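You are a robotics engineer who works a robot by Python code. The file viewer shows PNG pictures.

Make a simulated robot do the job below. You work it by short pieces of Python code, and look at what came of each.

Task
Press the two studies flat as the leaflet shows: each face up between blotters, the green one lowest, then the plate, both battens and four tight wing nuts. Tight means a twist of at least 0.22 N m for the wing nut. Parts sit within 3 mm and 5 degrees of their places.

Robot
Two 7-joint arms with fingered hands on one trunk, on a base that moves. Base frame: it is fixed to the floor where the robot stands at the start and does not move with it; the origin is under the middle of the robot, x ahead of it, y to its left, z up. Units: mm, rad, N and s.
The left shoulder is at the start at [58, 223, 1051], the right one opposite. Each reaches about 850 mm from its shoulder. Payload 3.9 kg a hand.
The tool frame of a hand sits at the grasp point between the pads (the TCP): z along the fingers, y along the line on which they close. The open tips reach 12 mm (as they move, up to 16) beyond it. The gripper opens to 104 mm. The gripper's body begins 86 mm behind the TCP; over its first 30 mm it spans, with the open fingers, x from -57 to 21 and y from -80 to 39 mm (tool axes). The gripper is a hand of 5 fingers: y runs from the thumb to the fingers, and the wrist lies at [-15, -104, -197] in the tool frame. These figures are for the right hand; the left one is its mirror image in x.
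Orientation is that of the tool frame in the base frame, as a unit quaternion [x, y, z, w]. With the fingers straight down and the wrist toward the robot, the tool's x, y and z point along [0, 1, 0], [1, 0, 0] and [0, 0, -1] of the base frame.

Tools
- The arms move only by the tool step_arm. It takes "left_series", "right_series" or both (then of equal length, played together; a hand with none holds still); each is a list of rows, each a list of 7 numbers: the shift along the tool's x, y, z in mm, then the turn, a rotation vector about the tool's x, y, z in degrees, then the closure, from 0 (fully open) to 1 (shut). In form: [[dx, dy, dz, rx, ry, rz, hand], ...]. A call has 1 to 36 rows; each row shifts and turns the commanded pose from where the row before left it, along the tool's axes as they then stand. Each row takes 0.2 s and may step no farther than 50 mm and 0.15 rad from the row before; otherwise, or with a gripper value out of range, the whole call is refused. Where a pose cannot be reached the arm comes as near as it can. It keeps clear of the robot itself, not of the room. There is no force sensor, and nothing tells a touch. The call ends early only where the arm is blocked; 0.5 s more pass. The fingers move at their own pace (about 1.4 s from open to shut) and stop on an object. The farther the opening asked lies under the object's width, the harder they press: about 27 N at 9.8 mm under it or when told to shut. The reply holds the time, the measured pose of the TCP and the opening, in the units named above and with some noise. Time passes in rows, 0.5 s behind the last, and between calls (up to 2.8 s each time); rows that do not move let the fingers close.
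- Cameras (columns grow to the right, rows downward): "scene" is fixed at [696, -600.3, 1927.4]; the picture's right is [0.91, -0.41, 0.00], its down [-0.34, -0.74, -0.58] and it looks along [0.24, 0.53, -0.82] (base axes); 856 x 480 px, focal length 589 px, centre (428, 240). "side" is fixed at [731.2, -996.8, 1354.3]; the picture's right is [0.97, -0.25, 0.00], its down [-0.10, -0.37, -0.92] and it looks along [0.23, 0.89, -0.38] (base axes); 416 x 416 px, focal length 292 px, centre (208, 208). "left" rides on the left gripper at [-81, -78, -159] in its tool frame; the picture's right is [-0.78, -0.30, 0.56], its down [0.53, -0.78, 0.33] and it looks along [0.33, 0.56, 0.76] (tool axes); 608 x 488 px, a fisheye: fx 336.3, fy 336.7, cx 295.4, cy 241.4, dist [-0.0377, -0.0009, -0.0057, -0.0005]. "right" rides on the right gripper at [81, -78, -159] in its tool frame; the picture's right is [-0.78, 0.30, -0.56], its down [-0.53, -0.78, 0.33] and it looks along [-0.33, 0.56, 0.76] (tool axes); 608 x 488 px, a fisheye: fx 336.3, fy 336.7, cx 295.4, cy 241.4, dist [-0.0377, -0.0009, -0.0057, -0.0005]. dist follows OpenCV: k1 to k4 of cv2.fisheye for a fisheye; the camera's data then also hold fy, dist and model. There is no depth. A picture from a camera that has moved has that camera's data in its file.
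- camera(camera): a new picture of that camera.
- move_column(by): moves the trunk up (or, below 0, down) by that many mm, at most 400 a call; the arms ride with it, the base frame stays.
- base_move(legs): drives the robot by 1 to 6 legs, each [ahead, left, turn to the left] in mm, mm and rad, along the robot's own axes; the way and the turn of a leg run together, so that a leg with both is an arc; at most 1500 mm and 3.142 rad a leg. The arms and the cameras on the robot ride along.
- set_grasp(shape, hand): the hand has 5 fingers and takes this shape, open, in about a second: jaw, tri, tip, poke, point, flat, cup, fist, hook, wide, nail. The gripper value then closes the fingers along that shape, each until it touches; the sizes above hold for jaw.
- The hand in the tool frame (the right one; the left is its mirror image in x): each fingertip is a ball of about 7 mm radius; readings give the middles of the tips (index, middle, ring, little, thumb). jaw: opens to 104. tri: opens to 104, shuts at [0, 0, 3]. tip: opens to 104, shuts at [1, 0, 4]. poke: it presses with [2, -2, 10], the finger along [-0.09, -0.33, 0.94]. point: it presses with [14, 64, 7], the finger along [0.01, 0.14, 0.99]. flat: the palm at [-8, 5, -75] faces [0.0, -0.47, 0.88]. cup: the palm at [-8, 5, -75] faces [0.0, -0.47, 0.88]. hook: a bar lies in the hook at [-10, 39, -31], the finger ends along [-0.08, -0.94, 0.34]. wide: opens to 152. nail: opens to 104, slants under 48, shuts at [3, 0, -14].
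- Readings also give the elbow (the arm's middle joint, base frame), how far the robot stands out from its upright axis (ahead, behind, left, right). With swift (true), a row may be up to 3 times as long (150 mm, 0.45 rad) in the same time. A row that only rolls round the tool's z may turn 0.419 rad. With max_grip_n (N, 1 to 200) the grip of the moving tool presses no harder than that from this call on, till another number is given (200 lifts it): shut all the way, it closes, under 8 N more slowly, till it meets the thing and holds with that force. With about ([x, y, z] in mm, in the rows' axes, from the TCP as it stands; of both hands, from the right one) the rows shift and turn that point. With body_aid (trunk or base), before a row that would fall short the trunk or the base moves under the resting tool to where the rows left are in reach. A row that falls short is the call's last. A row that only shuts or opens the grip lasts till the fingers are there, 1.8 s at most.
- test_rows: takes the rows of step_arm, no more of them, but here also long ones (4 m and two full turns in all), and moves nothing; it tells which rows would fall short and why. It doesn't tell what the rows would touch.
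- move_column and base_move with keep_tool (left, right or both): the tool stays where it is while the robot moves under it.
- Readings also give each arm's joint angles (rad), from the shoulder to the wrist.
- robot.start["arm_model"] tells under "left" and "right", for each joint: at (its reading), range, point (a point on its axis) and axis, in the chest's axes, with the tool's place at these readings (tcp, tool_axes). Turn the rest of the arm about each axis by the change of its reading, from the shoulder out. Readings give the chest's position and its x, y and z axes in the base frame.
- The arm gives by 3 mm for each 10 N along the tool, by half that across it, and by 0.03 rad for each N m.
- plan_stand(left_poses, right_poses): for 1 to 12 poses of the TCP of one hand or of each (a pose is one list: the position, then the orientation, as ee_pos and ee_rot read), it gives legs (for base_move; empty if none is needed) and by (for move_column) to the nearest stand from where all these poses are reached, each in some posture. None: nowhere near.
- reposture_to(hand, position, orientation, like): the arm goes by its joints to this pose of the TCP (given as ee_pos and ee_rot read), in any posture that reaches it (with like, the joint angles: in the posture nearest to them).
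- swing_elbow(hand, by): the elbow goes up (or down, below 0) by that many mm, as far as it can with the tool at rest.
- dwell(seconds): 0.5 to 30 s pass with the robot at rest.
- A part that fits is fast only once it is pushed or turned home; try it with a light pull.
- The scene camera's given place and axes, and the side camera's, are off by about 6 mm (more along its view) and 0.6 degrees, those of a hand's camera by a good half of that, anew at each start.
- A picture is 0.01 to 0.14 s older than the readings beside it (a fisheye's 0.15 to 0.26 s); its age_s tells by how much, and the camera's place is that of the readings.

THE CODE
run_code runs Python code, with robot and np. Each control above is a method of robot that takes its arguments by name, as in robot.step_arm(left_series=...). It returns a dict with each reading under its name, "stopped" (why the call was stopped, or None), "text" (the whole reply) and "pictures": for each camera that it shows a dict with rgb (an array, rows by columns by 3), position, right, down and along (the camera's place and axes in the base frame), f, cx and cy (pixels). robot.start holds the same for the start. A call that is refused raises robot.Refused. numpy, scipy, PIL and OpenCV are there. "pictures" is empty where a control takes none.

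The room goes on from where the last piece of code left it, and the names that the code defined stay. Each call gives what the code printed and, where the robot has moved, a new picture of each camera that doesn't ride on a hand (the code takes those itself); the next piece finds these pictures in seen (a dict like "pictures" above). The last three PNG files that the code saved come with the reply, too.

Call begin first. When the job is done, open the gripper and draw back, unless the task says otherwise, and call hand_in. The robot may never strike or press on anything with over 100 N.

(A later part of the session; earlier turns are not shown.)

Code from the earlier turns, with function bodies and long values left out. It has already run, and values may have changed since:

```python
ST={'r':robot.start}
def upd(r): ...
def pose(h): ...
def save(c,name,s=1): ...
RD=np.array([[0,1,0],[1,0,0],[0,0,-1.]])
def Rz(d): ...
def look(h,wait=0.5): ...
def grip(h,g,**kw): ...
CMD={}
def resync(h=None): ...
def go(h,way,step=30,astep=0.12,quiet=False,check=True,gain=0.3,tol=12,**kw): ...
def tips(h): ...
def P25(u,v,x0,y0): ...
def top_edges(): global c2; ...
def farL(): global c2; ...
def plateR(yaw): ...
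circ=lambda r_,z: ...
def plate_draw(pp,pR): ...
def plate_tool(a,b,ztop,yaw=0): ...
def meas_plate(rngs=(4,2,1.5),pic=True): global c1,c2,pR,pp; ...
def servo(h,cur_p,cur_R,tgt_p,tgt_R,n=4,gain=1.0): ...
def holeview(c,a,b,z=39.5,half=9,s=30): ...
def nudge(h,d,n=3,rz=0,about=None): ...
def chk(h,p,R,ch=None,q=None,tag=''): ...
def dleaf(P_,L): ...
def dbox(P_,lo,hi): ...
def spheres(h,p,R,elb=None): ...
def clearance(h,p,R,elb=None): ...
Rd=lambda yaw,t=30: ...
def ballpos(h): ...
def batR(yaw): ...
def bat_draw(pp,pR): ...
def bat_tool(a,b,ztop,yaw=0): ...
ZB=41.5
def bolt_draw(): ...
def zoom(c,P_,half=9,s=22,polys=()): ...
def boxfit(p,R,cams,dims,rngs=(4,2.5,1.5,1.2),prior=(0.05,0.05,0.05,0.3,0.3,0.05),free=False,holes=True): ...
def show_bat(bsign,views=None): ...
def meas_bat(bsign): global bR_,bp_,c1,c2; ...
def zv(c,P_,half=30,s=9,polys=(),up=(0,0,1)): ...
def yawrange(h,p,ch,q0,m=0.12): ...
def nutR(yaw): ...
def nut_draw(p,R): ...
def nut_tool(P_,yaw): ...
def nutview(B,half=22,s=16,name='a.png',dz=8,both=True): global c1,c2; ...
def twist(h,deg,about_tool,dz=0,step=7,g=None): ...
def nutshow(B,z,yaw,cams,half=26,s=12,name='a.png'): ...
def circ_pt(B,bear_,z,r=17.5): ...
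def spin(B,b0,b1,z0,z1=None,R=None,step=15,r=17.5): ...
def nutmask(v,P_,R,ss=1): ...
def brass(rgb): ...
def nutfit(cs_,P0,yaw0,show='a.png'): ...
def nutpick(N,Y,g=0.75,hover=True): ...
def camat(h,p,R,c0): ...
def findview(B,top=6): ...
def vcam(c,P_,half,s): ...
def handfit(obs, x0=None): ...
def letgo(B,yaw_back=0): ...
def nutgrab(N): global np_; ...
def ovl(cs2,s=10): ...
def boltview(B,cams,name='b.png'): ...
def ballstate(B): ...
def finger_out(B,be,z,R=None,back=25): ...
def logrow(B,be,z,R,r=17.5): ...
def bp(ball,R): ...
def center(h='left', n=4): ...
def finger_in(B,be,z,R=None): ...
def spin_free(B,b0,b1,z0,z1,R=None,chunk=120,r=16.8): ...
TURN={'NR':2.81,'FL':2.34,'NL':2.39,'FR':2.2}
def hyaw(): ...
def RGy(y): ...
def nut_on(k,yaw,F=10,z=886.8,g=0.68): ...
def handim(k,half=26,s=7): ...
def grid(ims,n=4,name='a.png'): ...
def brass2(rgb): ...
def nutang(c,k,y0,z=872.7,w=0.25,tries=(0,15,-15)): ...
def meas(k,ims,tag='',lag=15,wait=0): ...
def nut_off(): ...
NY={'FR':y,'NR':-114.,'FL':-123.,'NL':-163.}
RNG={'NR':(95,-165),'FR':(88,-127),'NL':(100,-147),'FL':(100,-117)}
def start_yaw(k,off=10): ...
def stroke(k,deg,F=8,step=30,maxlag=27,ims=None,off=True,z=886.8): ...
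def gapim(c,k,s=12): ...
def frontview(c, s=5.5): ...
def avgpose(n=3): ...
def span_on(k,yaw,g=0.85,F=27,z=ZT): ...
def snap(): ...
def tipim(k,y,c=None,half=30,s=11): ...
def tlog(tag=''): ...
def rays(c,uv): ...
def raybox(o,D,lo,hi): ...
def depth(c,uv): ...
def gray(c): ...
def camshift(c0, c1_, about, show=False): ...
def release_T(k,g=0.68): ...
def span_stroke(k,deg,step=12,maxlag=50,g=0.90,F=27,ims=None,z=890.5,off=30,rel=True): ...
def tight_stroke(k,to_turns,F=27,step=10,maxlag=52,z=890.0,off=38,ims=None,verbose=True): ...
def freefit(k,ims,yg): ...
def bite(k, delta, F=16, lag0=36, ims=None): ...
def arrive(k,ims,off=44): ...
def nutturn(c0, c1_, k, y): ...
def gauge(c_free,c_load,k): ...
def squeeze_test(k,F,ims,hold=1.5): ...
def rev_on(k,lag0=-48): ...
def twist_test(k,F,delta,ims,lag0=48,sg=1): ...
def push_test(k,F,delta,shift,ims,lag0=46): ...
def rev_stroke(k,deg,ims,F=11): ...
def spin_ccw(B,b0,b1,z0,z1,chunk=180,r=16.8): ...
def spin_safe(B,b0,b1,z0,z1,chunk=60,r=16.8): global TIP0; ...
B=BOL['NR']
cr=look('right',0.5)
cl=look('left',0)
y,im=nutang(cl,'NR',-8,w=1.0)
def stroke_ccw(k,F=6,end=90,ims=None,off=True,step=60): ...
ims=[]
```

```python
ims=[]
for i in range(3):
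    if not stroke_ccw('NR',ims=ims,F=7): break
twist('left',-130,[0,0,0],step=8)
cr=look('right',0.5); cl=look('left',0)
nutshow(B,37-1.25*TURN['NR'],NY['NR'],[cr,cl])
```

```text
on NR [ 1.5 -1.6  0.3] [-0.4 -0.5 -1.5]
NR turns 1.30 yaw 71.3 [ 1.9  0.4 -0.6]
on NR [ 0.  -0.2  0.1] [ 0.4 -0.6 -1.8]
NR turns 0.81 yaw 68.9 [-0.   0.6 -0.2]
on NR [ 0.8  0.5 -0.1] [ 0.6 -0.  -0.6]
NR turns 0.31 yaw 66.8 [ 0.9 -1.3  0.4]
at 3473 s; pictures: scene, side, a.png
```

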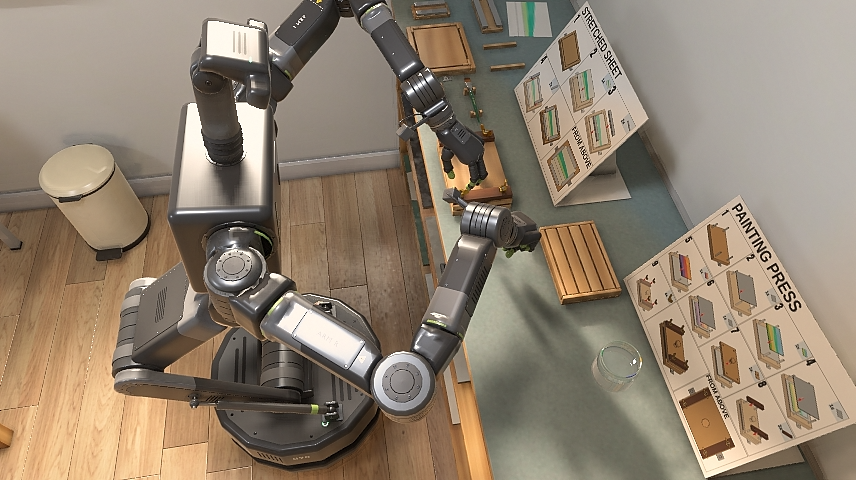

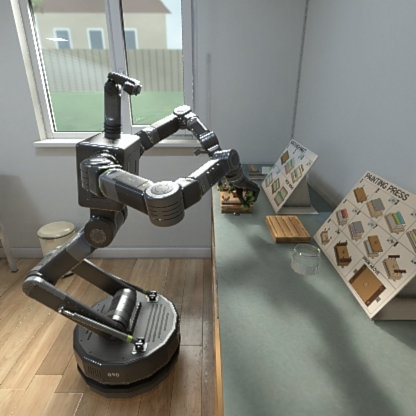

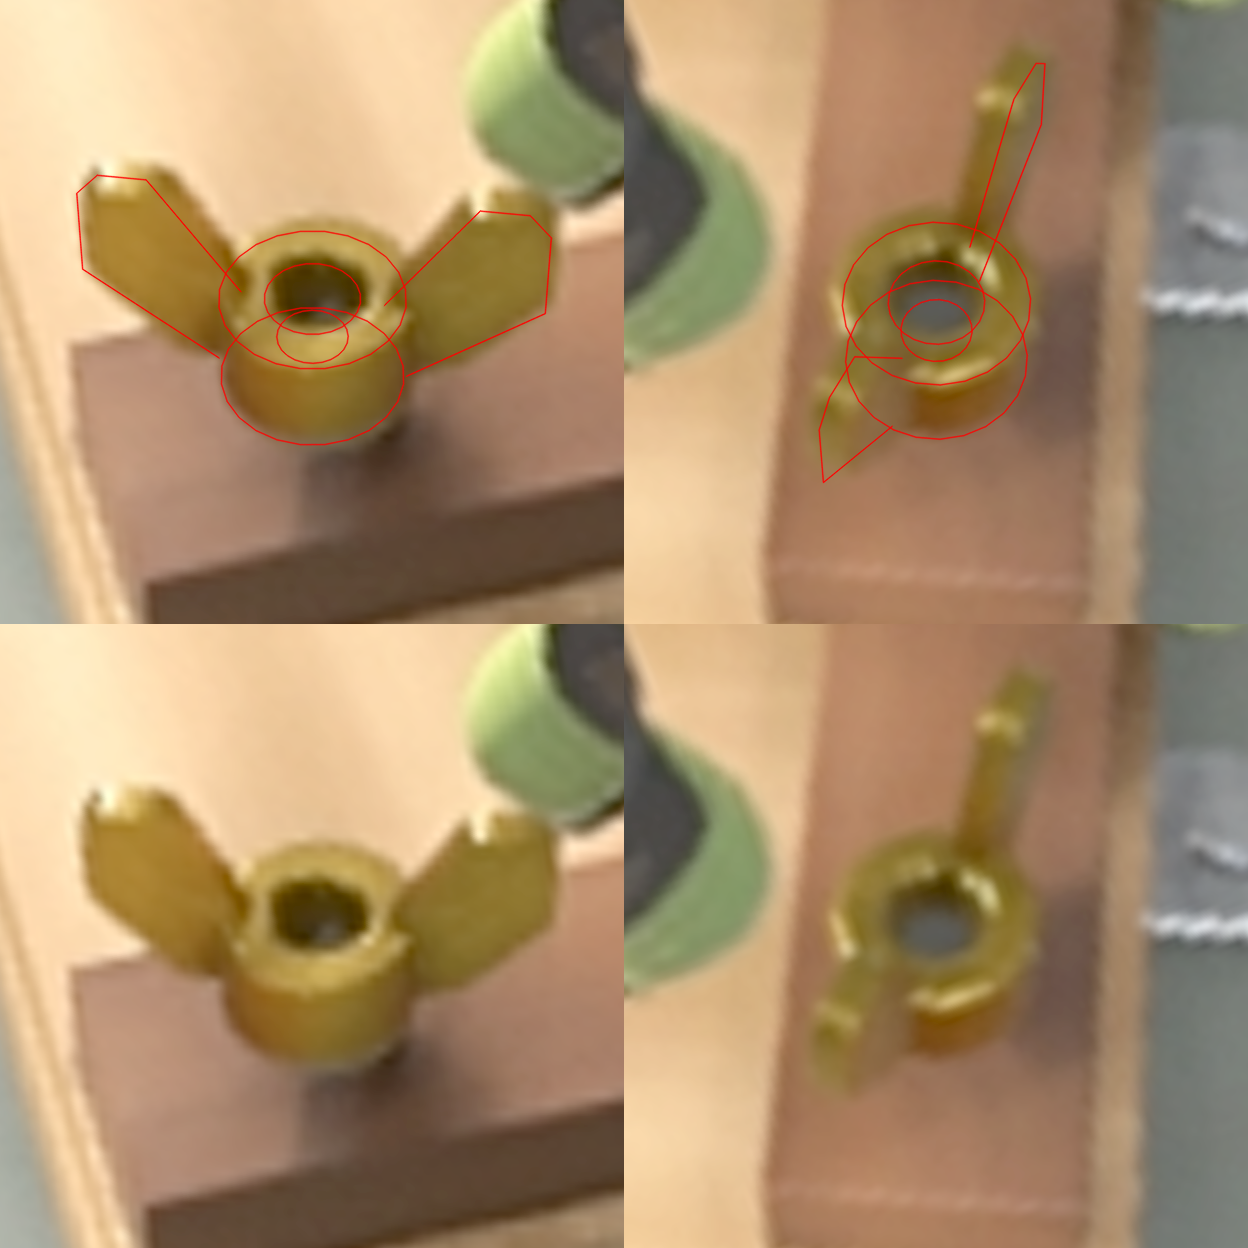

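```python
ims=[]
ok=stroke_ccw('NR',ims=ims,F=9,end=94,off=False,step=40)
cr0=look('right',0.5); cl0=look('left',0); p0=pose('left')[0]
nudge('left',[0,0,3.0],n=3)
cr1=look('right',0.6); cl1=look('left',0); p1=pose('left')[0]
print(p0,p1,CMD['left'][0],ST['r']['left_opening'],tips('left')[[0,1,4]].tolist())
ims=[zv(c,B+[0,0,2],half=22,s=12,polys=nut_draw(B+[0,0,37-ZB],nutR(NY['NR']))) for c in (cr0,cr1,cl0,cl1)]
save(np.vstack([np.hstack(ims[:2]),np.hstack(ims[2:])]),'a.png')
```

```text
on NR [ 1.9 -0.2 -0.8] [-1.8  0.9 -1. ]
NR turns -0.22 yaw 80.8 [ 0.9 -0.7  0.5]
[1040.8  454.4  890. ] [1041.7  455.8  891.9] [1039.8  455.1  892.5] 6.4 [[-8.7, 9.8, 4.3], [8.1, 9.6, 5.1], [0.1, -13.2, 3.6]]
at 3493 s; pictures: scene, side, a.png
```

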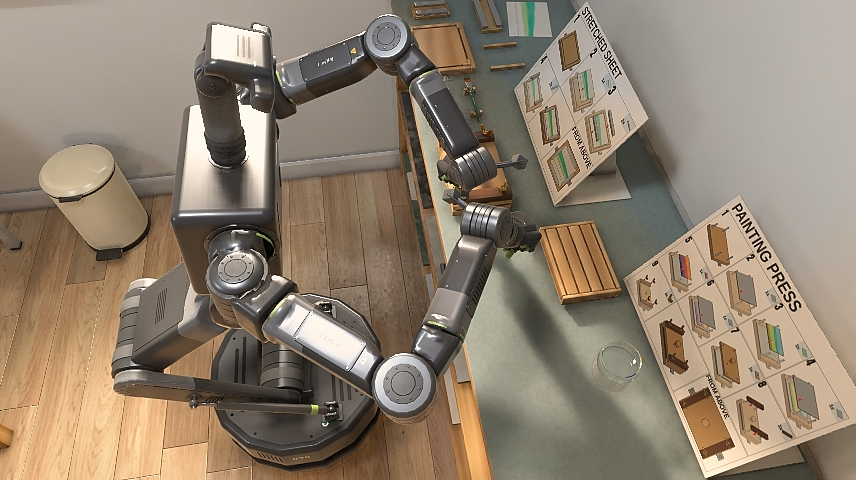

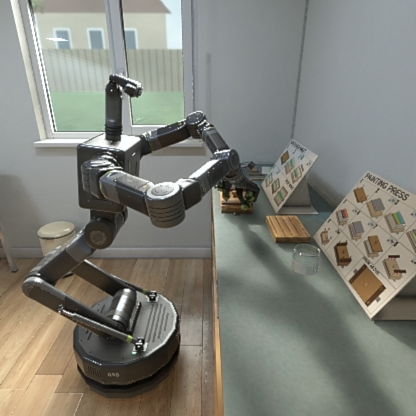

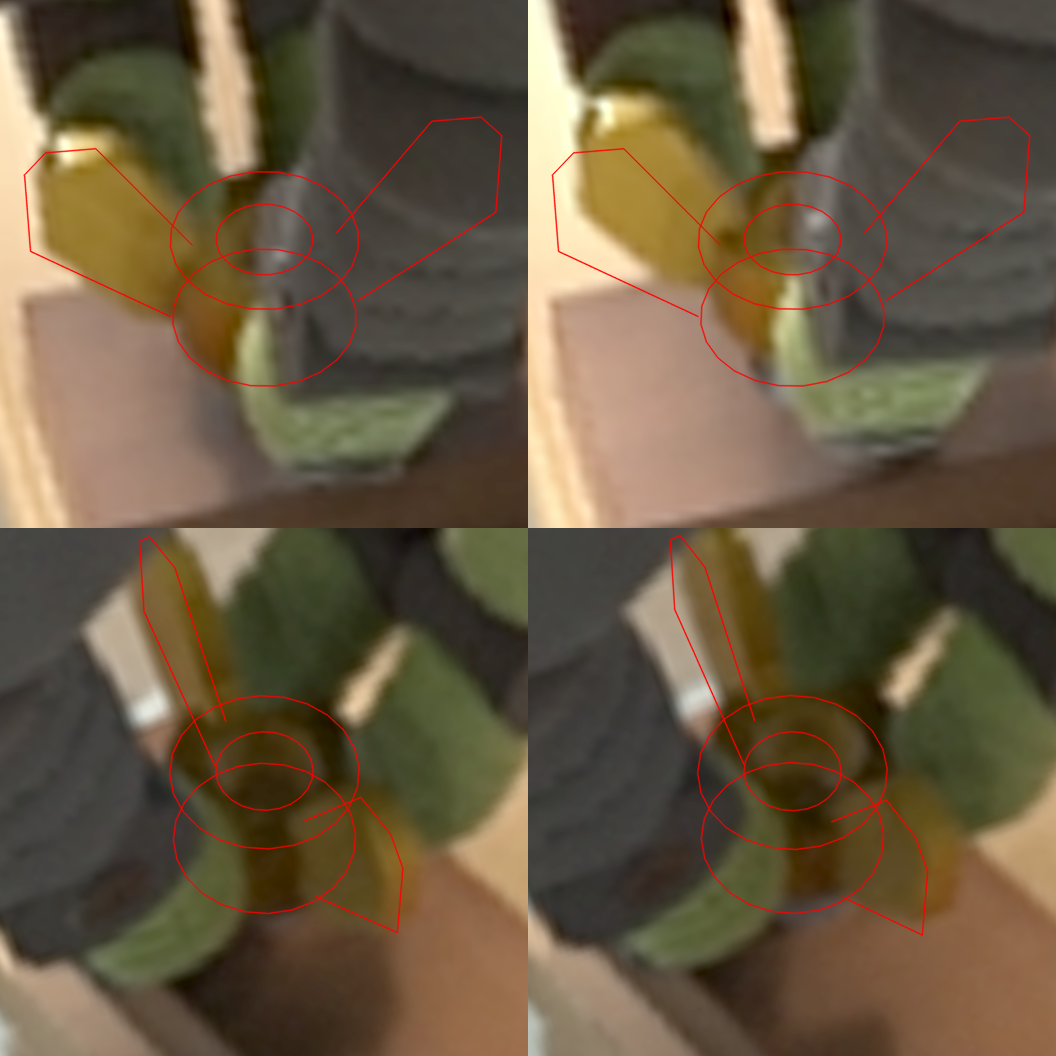

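```python
nudge('left',[-0.8,0,887.9-CMD['left'][0][2]],n=4)
c=look('left',0.8); print(pose('left')[0],CMD['left'][0])
y,im=nutang(c,'NR',hyaw()-13); print(y); y_start=y
ims=[im]
for d in (30,30,40,45,45,50):
    twist('left',-d,[0,0,11],dz=-d/360*1.25,step=6); c=look('left',0.5); y,im=nutang(c,'NR',hyaw()-5,tries=(0,15,-15)); ims.append(im); print(hyaw(),y,pose('left')[0]-CMD['left'][0],ST['r']['left_opening'])
    if y-hyaw()>30: print('resists'); break
cl0=look('left',0.5); p0=pose('left')[0]
nudge('left',[0,0,3.5],n=3)
cl1=look('left',0.6); p1=pose('left')[0]; print(p0,p1,CMD['left'][0])
ims+=[zv(c,B+[0,0,2],half=26,s=7,polys=nut_draw(B+[0,0,36.2-ZB],nutR(y))) for c in (cl0,cl1)]
nudge('left',[0,0,-2.0],n=2)
grid(ims)
```

```text
[1040.9  453.7  888.4] [1039.   455.1  887.9]
80.09224247065546
64.0 49.929460339666164 [ 0.5 -0.3  0.2] 8.5
34.0 21.435281529763763 [ 0.9 -0.2  0.3] 8.8
-5.999999999999998 -17.921561465430486 [ 0.8 -0.4  0.6] 8.2
-51.00000000000001 -61.744425101980724 [ 0.3 -0.2  0.7] 8.8
-96.00000000000001 -107.04351731520615 [0.6 0.6 0.8] 9.5
-146.00000000000003 -158.89634015484594 [0.8 0.9 0.6] 9.4
[1040.1  456.5  887.7] [1041.8  454.2  888.1] [1039.3  455.6  890.6]
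at 3512 s; pictures: scene, side, a.png
```

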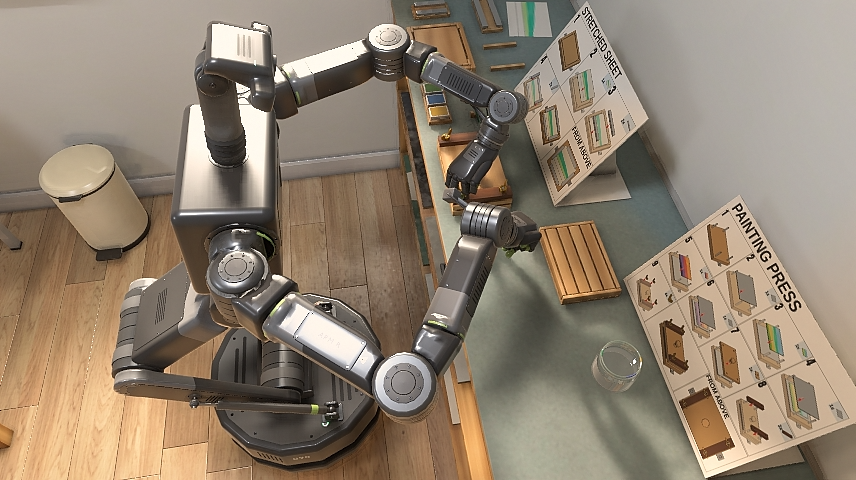

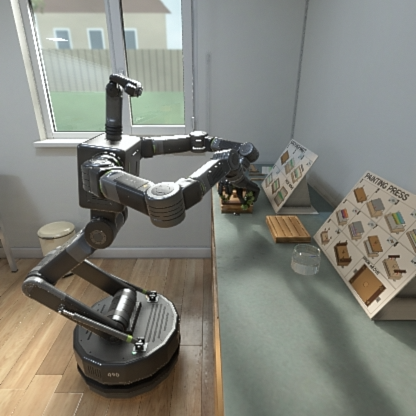

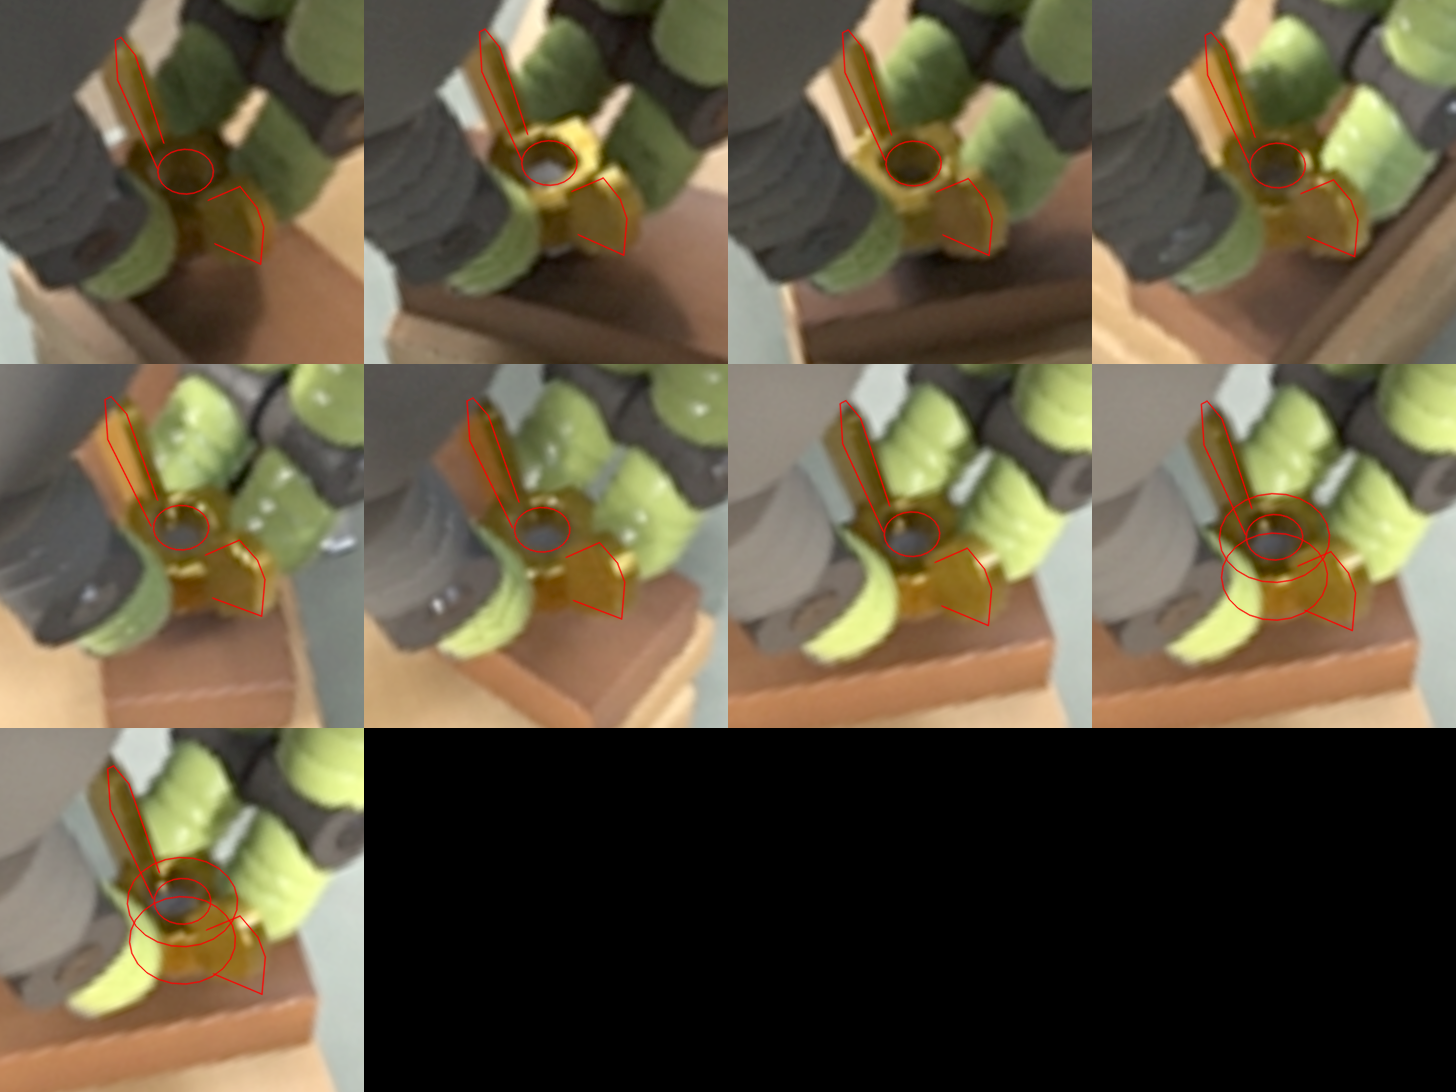

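```python
grip('left',0.68); c=look('left',0.5); y,im=nutang(c,'NR',-159,w=1.0); nudge('left',[0,0,40],n=4)
NY['NR']=y; TURN['NR']=(80-y)/360; print(y,TURN['NR'])
def stroke_cw(k,F=7,end=-130,ims=None,step=60,maxlag=28):
    ims=[] if ims is None else ims
    yb=NY[k]
    while yb+180<=RNG[k][0]: yb+=180
    while yb>RNG[k][0]: yb-=180
    z=max(886.0,839.5+37-1.25*TURN[k]+12.5)
    nut_on(k,yb-6,F=F,z=z); upd(robot.dwell(seconds=0.7)); y=yb; ok=True
    while hyaw()>end+1:
        d=min(step,hyaw()-end); twist('left',-d,[0,0,11],dz=-d/360*1.25*(z>886.5),step=7.5)
        c=look('left',0); y,im=nutang(c,k,hyaw()+15); er=pose('left')[0]-CMD['left'][0]
        if y-hyaw()>maxlag or np.linalg.norm(er)>4: print('resists',hyaw(),y,er); ok=False; break
    ims.append(im)
    grip('left',0.68); c=look('left',0.5); y,im=nutang(c,k,y,w=1.0); nudge('left',[0,0,40],n=3)
    NY[k]=y; TURN[k]+=(yb-y)/360; print(k,'turns %.2f'%TURN[k],'yaw',round(y,1),er)
    return ok
ims=[im]
for i in range(3):
    if not stroke_cw('NR',ims=ims): break
grid(ims)
```

```text
-164.41237753649324 0.6789232709347034
on NR [-1.4 -0.6  0.8] [ 0.2 -0.7  1.4]
NR turns 1.03 yaw -109.9 [ 0.3 -0.6  1.6]
on NR [ 1.3 -1.2  0.6] [ 0.4  0.5 -0.3]
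NR turns 1.53 yaw -109.8 [ 0.6 -1.7  1.3]
on NR [-0.2 -0.1  0.7] [-0.2  0.2 -0.5]
NR turns 2.03 yaw -111.6 [-0.3 -1.6  1. ]
at 3579 s; pictures: scene, side, a.png
```

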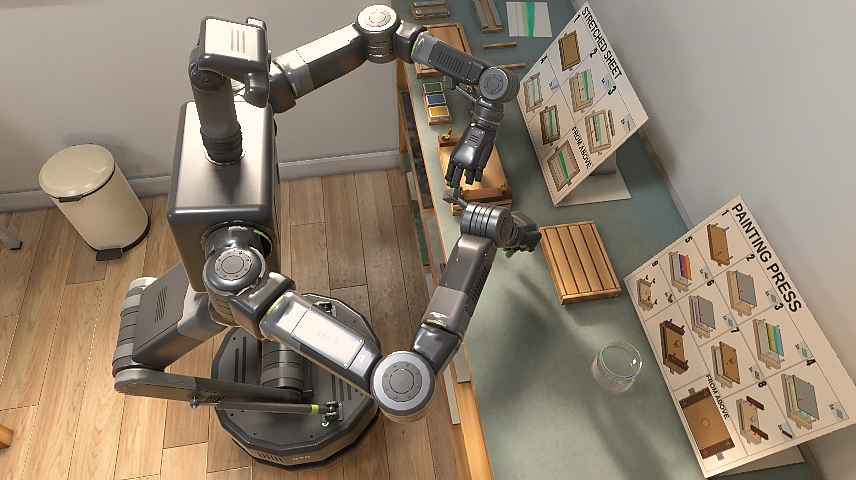

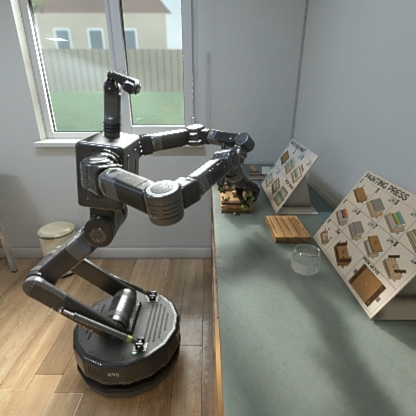

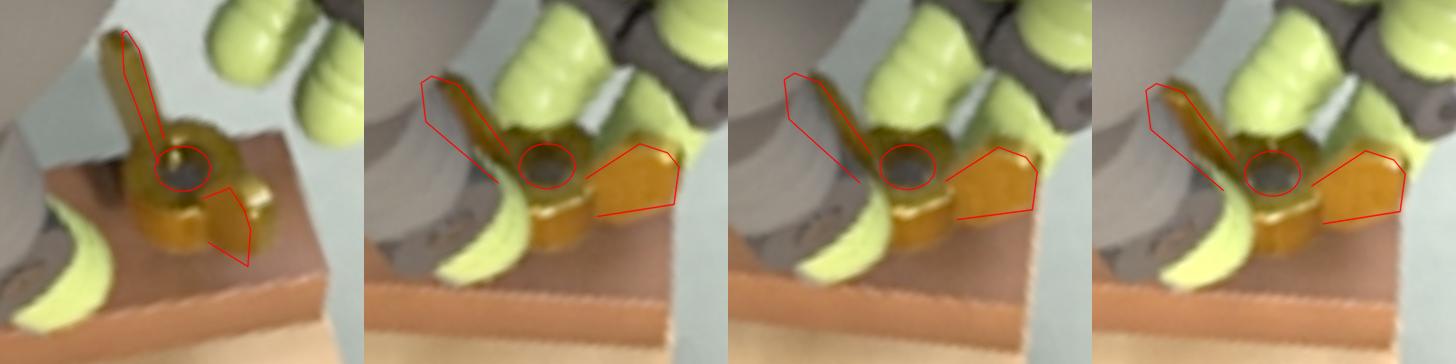

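```python
ims=[]
for i in range(4):
    if not stroke_cw('NR',ims=ims): break
grid(ims)
```

```text
on NR [ 0.1  1.6 -1.4] [ 0.3 -1.   1.4]
NR turns 2.53 yaw -110.6 [-0.2 -2.2 -0.7]
on NR [ 1.2 -0.6  0.6] [-0.1  0.8  1. ]
NR turns 3.04 yaw -114.2 [ 0.4 -2.1  0.9]
on NR [-0.8 -0.8 -1.7] [0.1 0.2 0.9]
NR turns 3.54 yaw -113.0 [ 0.7  0.2 -0.1]
on NR [ 0.8  0.8 -1.2] [ 0.3 -0.   0. ]
NR turns 4.05 yaw -118.5 [-0.2 -2.8 -0.9]
at 3666 s; pictures: scene, side, a.png
```

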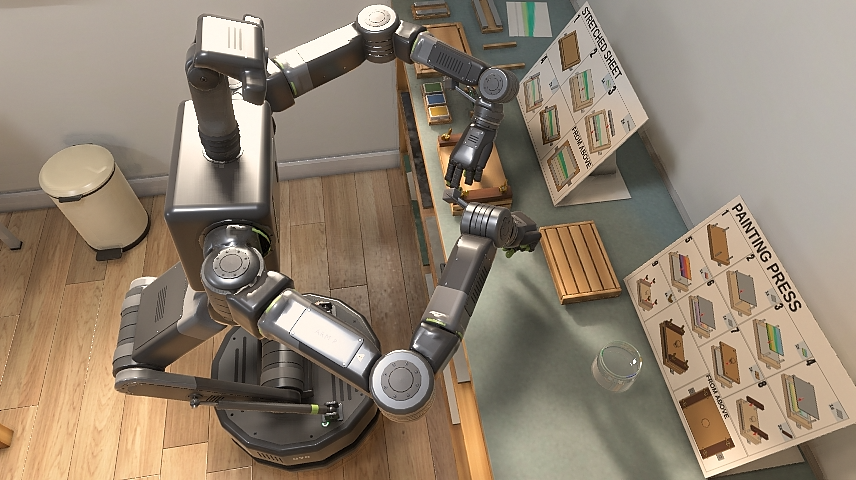

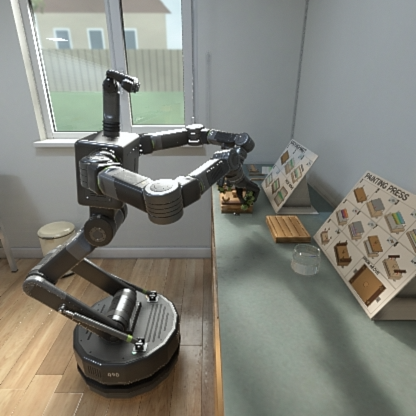

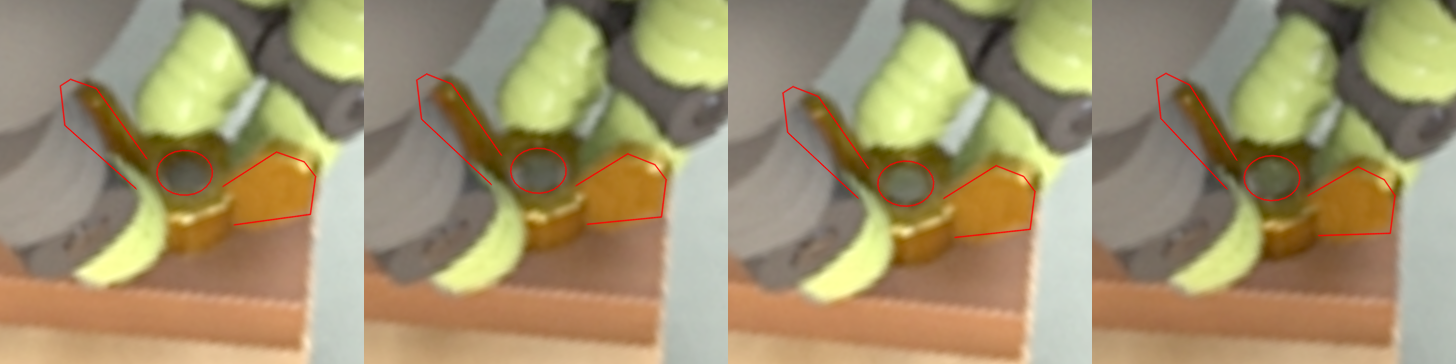

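```python
print(start_yaw('NR',30))
ims=span_stroke('NR',150,step=15,maxlag=48)
grid(ims[-4:])
```

```text
31.48142827354576
NR nut 49.5 lag 18.0 | err [-0.5 -1.5  1. ] az 0.04 [[-7.6, 11.4], [-2.9, -5.5]]
NR nut 45.1 lag 28.6 | err [ 0.1 -2.6  1.5] az -0.08 [[-8.6, 12.1], [-2.7, -9.1]]
NR nut 30.6 lag 29.1 | err [-0.2 -0.1  0.9] az -0.03 [[-8.6, 12.1], [-2.1, -10.4]]
NR nut 16.9 lag 30.4 | err [-0.8  0.   1.3] az 0.11 [[-9.2, 12.5], [-1.9, -10.7]]
NR nut 9.4 lag 37.9 | err [ 0.8 -0.7  1.3] az 0.13 [[-8.2, 12.5], [-2.2, -13.9]]
NR nut -9.0 lag 34.5 | err [-0.   0.5  1.1] az 0.19 [[-8.2, 12.5], [-1.4, -13.3]]
NR nut -19.3 lag 39.3 | err [-0.3 -0.1 -0.3] az -0.06 [[-8.2, 12.5], [-1.1, -13.9]]
NR nut -31.3 lag 42.2 | err [-0.7  0.3  1. ] az 0.10 [[-7.5, 14.1], [-1.1, -13.9]]
NR nut -43.5 lag 45.1 | err [-0.7  0.8  0.8] az 0.18 [[-7.5, 14.1], [-2.1, -14.2]]
NR nut -54.8 lag 48.7 | err [-0.1 -0.7 -0. ] az 0.13 [[-7.7, 13.8], [-2.0, -14.1]]
resists
  GAUGE NR: F [ 0.8  0.5 -0. ] M [-0.006, 0.001, 0.08] -> twist 0.084 N m (n 210, res 0.10) tips [[-7.7, 13.8, 5.0], [9.2, 10.5, 4.8], [-2.0, -14.1, 3.5]]
NR free nut -53.8 lag 49.7 | err [-0.1 -0.7 -0.1] az 0.02 [[-9.0, 24.1], [-0.8, -24.8]]
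NR turns 4.37 yaw -53.8
at 3690 s; pictures: scene, side, a.png
```

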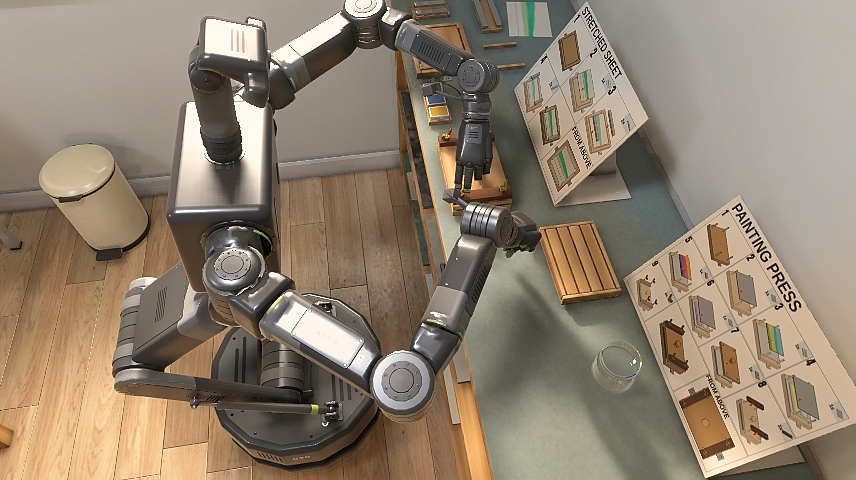

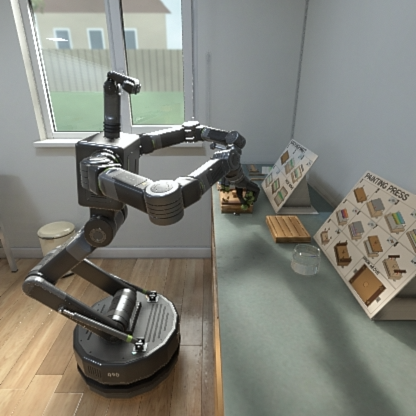

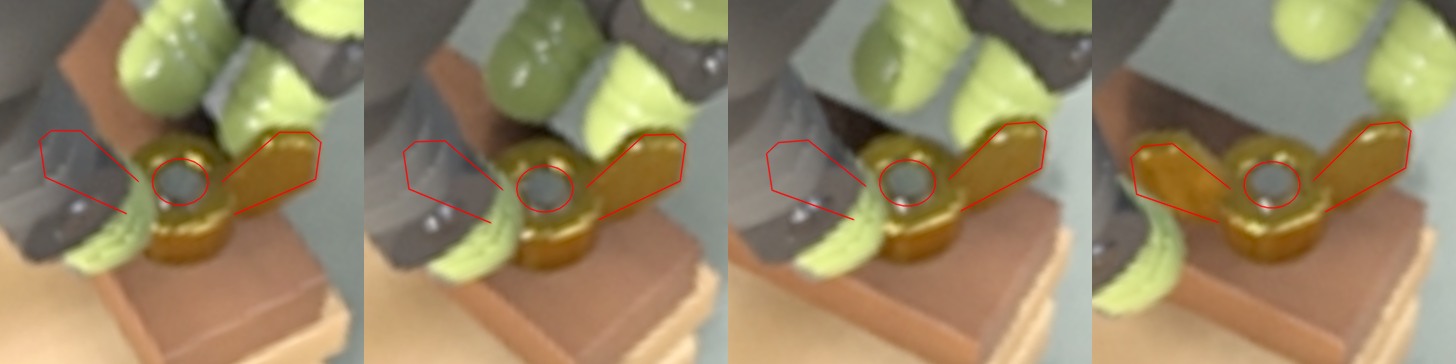

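```python
ims=[]
arrive('NR',ims,off=44)
for i in range(6):
    Tn,mv=bite('NR',18,F=12,lag0=43,ims=ims)
    if Tn>0.30 or mv<5: break
print(TURN['NR'],NY['NR'])
grid(ims)
```

```text
NR found at 124.2 (kept 126.2)
  GAUGE NR: F [ 2.4  3.3 -0.5] M [0.042, -0.032, 0.161] -> twist 0.137 N m (n 209, res 0.14) tips [[-10.0, 10.0, 5.1], [9.2, -2.3, 1.4], [-2.0, -11.6, 1.8]]
NR moved 27.6 end lag 33.4 T 0.137
  GAUGE NR: F [-0.2 -2.1  0.1] M [0.017, -0.013, 0.212] -> twist 0.221 N m (n 168, res 0.09) tips [[-9.6, 12.5, 5.1], [8.7, -1.6, -0.4], [-2.5, -14.4, 3.6]]
NR moved 13.3 end lag 47.7 T 0.221
  GAUGE NR: F [0.3 3.1 3.3] M [0.022, -0.037, 0.244] -> twist 0.233 N m (n 155, res 0.06) tips [[-7.8, 10.4, 4.1], [10.1, -0.5, -0.4], [-3.4, -13.3, 2.6]]
NR moved 12.3 end lag 48.7 T 0.233
  GAUGE NR: F [0.8 8.4 3.1] M [0.021, -0.047, 0.291] -> twist 0.275 N m (n 185, res 0.06) tips [[-9.6, 12.3, 5.4], [8.9, -1.6, -0.8], [-3.0, -13.3, 3.3]]
NR moved 12.8 end lag 48.2 T 0.275
  GAUGE NR: F [ 0.8  5.3 -0.1] M [0.016, -0.033, 0.311] -> twist 0.310 N m (n 185, res 0.08) tips [[-8.6, 11.9, 4.8], [9.1, -0.7, -0.2], [-3.3, -13.6, 3.3]]
NR moved 9.0 end lag 52.0 T 0.310
4.585354815500509 49.272266419817356
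at 3740 s; pictures: scene, side, a.png
```

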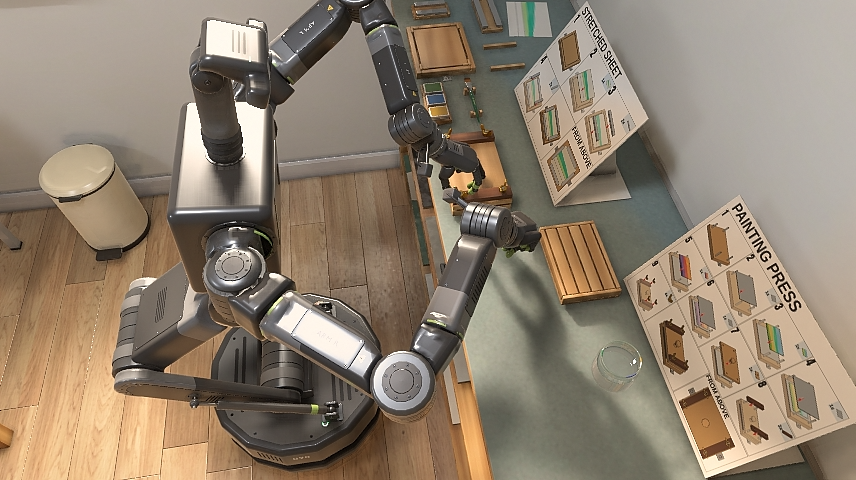

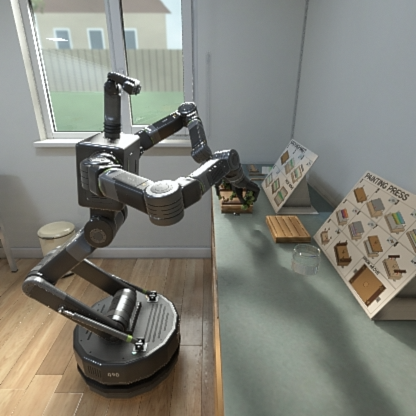

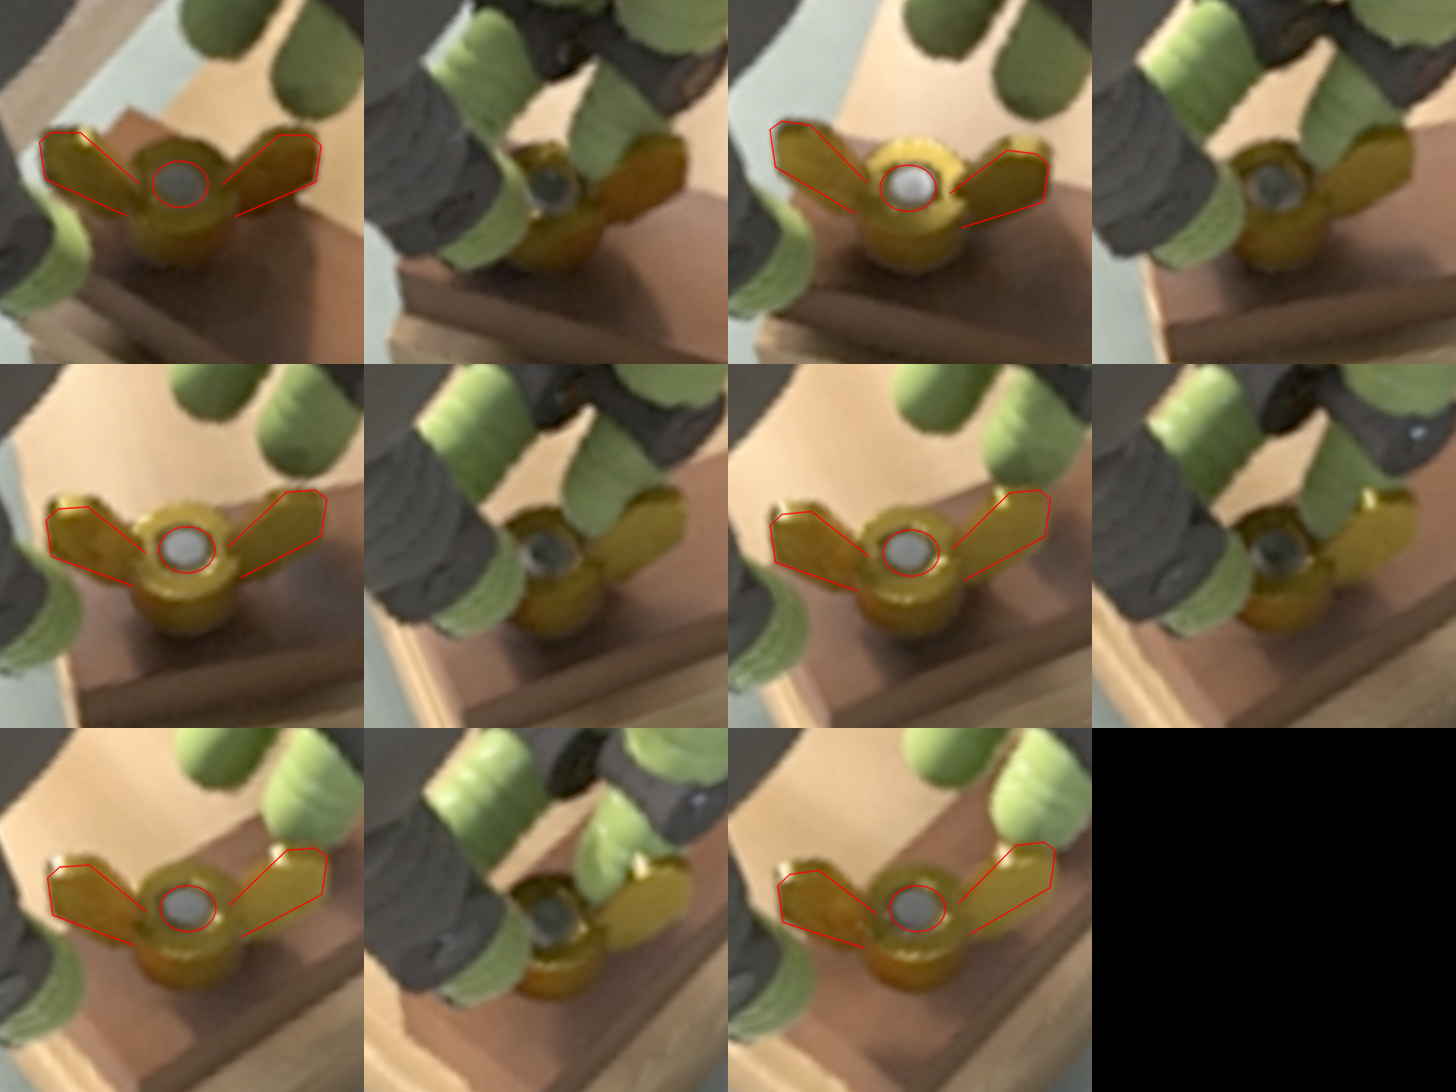

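```python
ims=[]
for i in range(3):
    Tn,mv=bite('NR',16,F=17,lag0=44,ims=ims)
    if Tn>0.44 or mv<3: break
print(TURN['NR'],NY['NR'])
grid(ims)
```

```text
GAUGE NR: F [-2.4  4.2 -0.7] M [0.01, -0.018, 0.312] -> twist 0.327 N m (n 156, res 0.07) tips [[-10.0, 13.5, 5.1], [8.7, -3.5, -2.0], [-4.3, -10.7, 1.7]]
NR moved 8.7 end lag 51.3 T 0.327
  GAUGE NR: F [-3.3  2.7  3.2] M [-0.035, -0.072, 0.314] -> twist 0.336 N m (n 142, res 0.08) tips [[-8.3, 12.8, 4.4], [9.2, -4.0, -2.3], [-3.8, -11.0, 2.0]]
NR moved 6.1 end lag 53.9 T 0.336
  GAUGE NR: F [ 0.6 11.3 -1.6] M [0.076, 0.034, 0.414] -> twist 0.438 N m (n 134, res 0.10) tips [[-7.7, 13.7, 4.0], [9.7, -5.2, -0.9], [-4.9, -11.3, 2.7]]
NR moved 0.4 end lag 59.6 T 0.438
4.627657178349278 34.043415794260596
at 3763 s; pictures: scene, side, a.png
```

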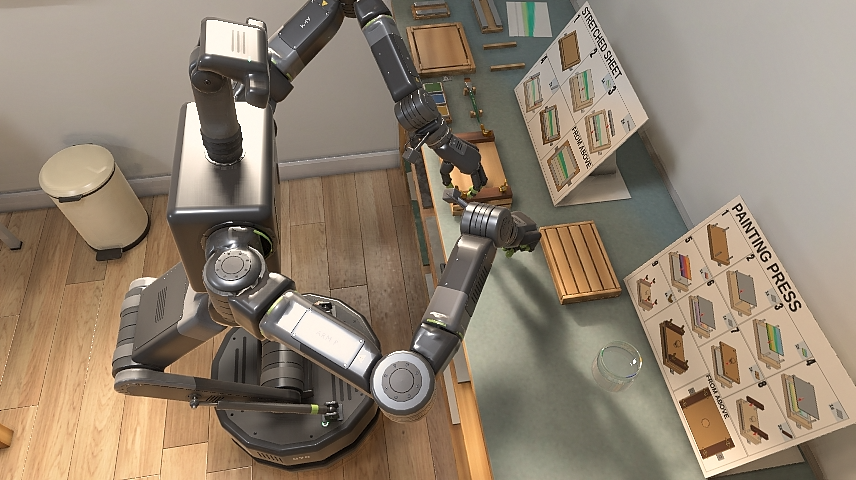

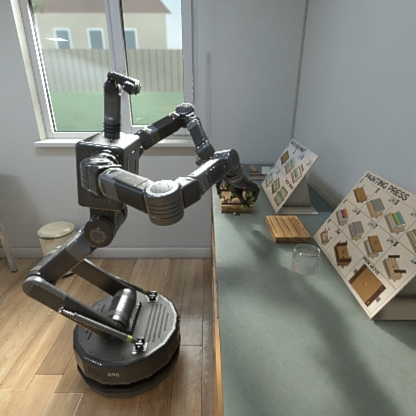

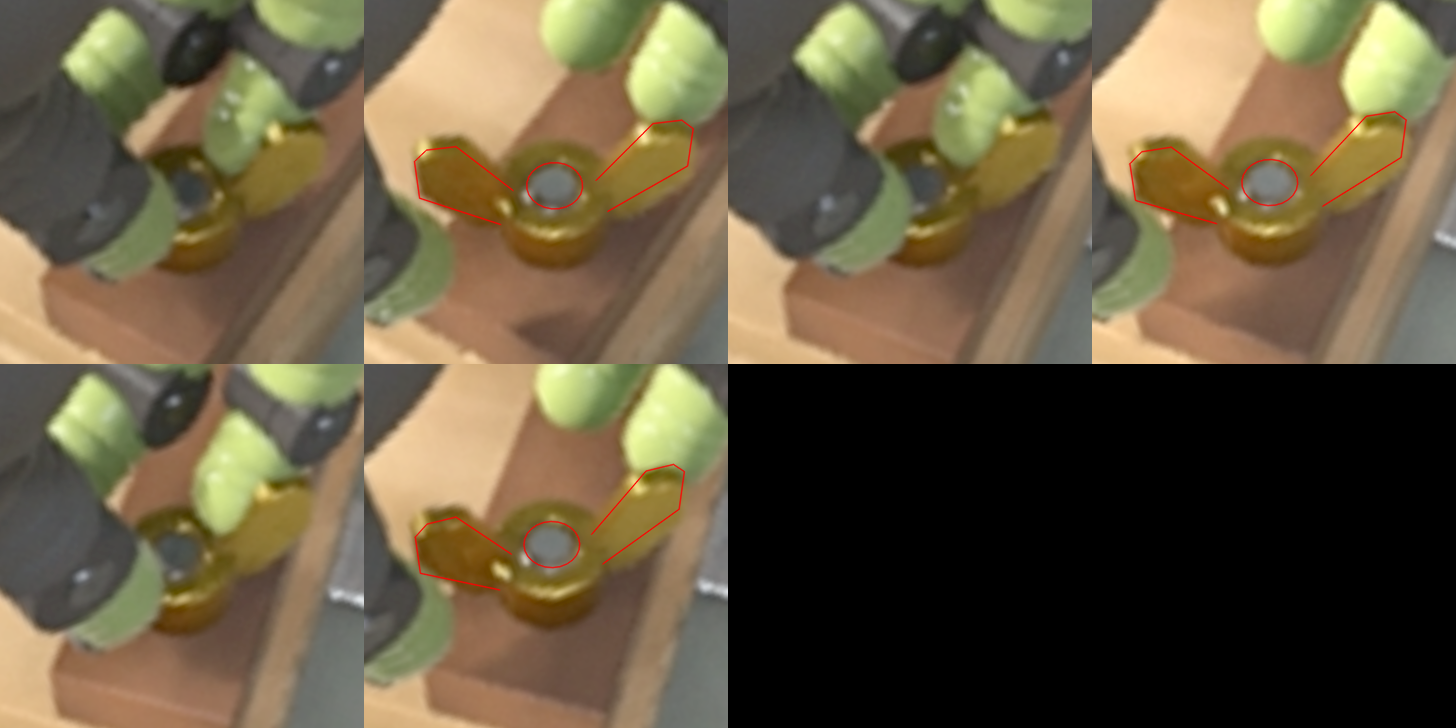

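```python
ims=[]
Tn,mv=twist_test('NR',17,14,ims,lag0=46)
Tn,mv=push_test('NR',17,14,1.5,ims)
print(TURN['NR'],NY['NR'])
grid(ims)
```

```text
NR F 17 d 14 twist 0.389 side [-9.5  5.1  1.8] Mxy [-0.03, 0.02] nut turned 3.9 deg -> 30.1 [[-8.1, 13.1], [10.5, -4.7], [-4.4, -10.9]]
NR F 17 d 14 sh 1.5 twist 0.512 side [1.6 9.9 1.3] Mxy [-0.01, -0.04] nut turned 4.4 deg -> 21.3 [[-9.4, 13.4], [8.6, -4.7], [-4.0, -11.6]]
4.650794132384218 21.273660362876075
at 3785 s; pictures: scene, side, a.png
```

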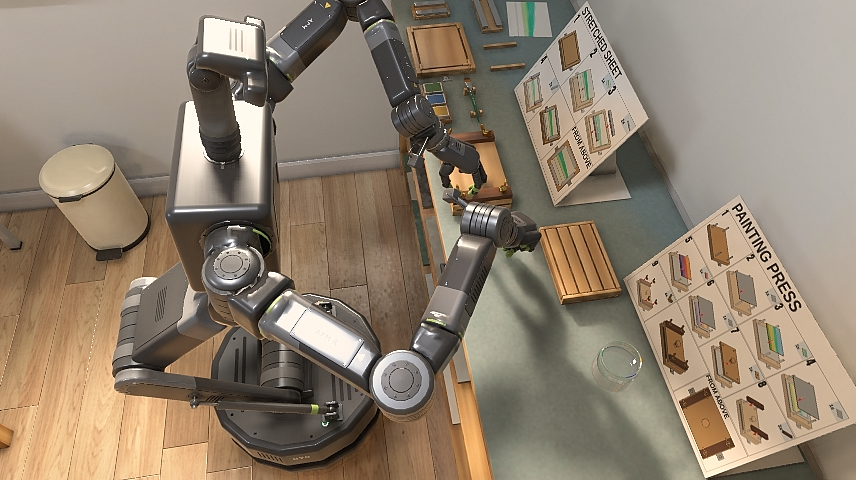

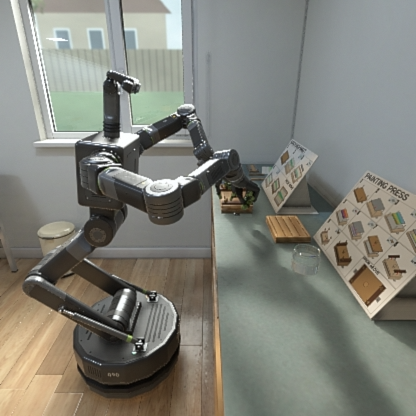

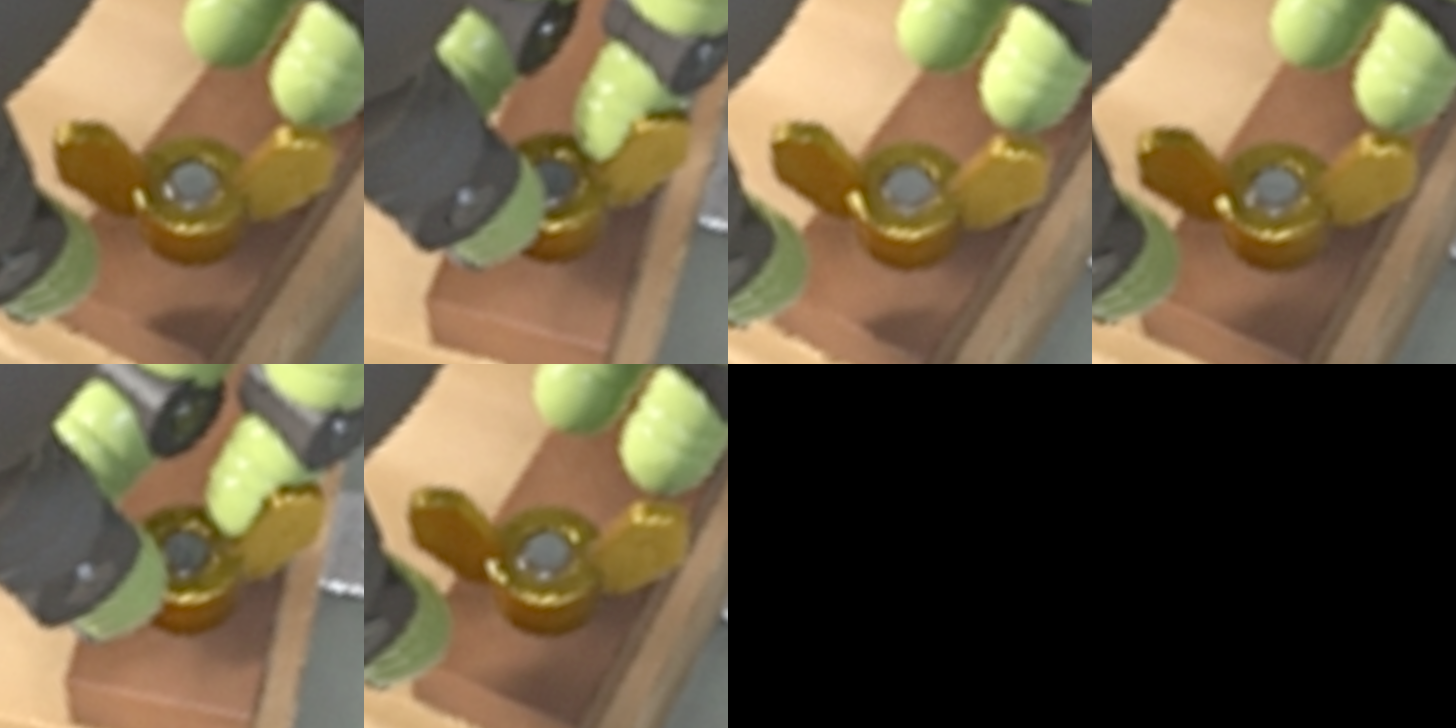

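```python
nudge('left',[0,0,50],n=3)
resync('right')
go('right',[(np.array([1090.,240.,965.]),Rz(30)@RD),(np.array([1030.,100.,980.]),Rz(10)@RD)])
print(start_yaw('NL',44),hyaw())
ims=[]
arrive('NL',ims,off=44)
Tn,mv=twist_test('NL',17,11,ims,lag0=46)
grid(ims)
```

```text
right at [1029.3   98.4  981. ] err [-0.7 -1.6  1. ] aerr [ 0.1 -0.2 -0. ] open 0.0
96.14570748075946 -15.880854896589705
NL found at 127.9 (kept 140.1)
NL F 17 d 11 twist 0.390 side [ -1.6 -10.5  -0.4] Mxy [0.0, -0.0] nut turned 3.7 deg -> 124.1 [[-8.3, 15.8], [10.6, -5.6], [-4.5, -12.0]]
at 3805 s; pictures: scene, side, a.png
```

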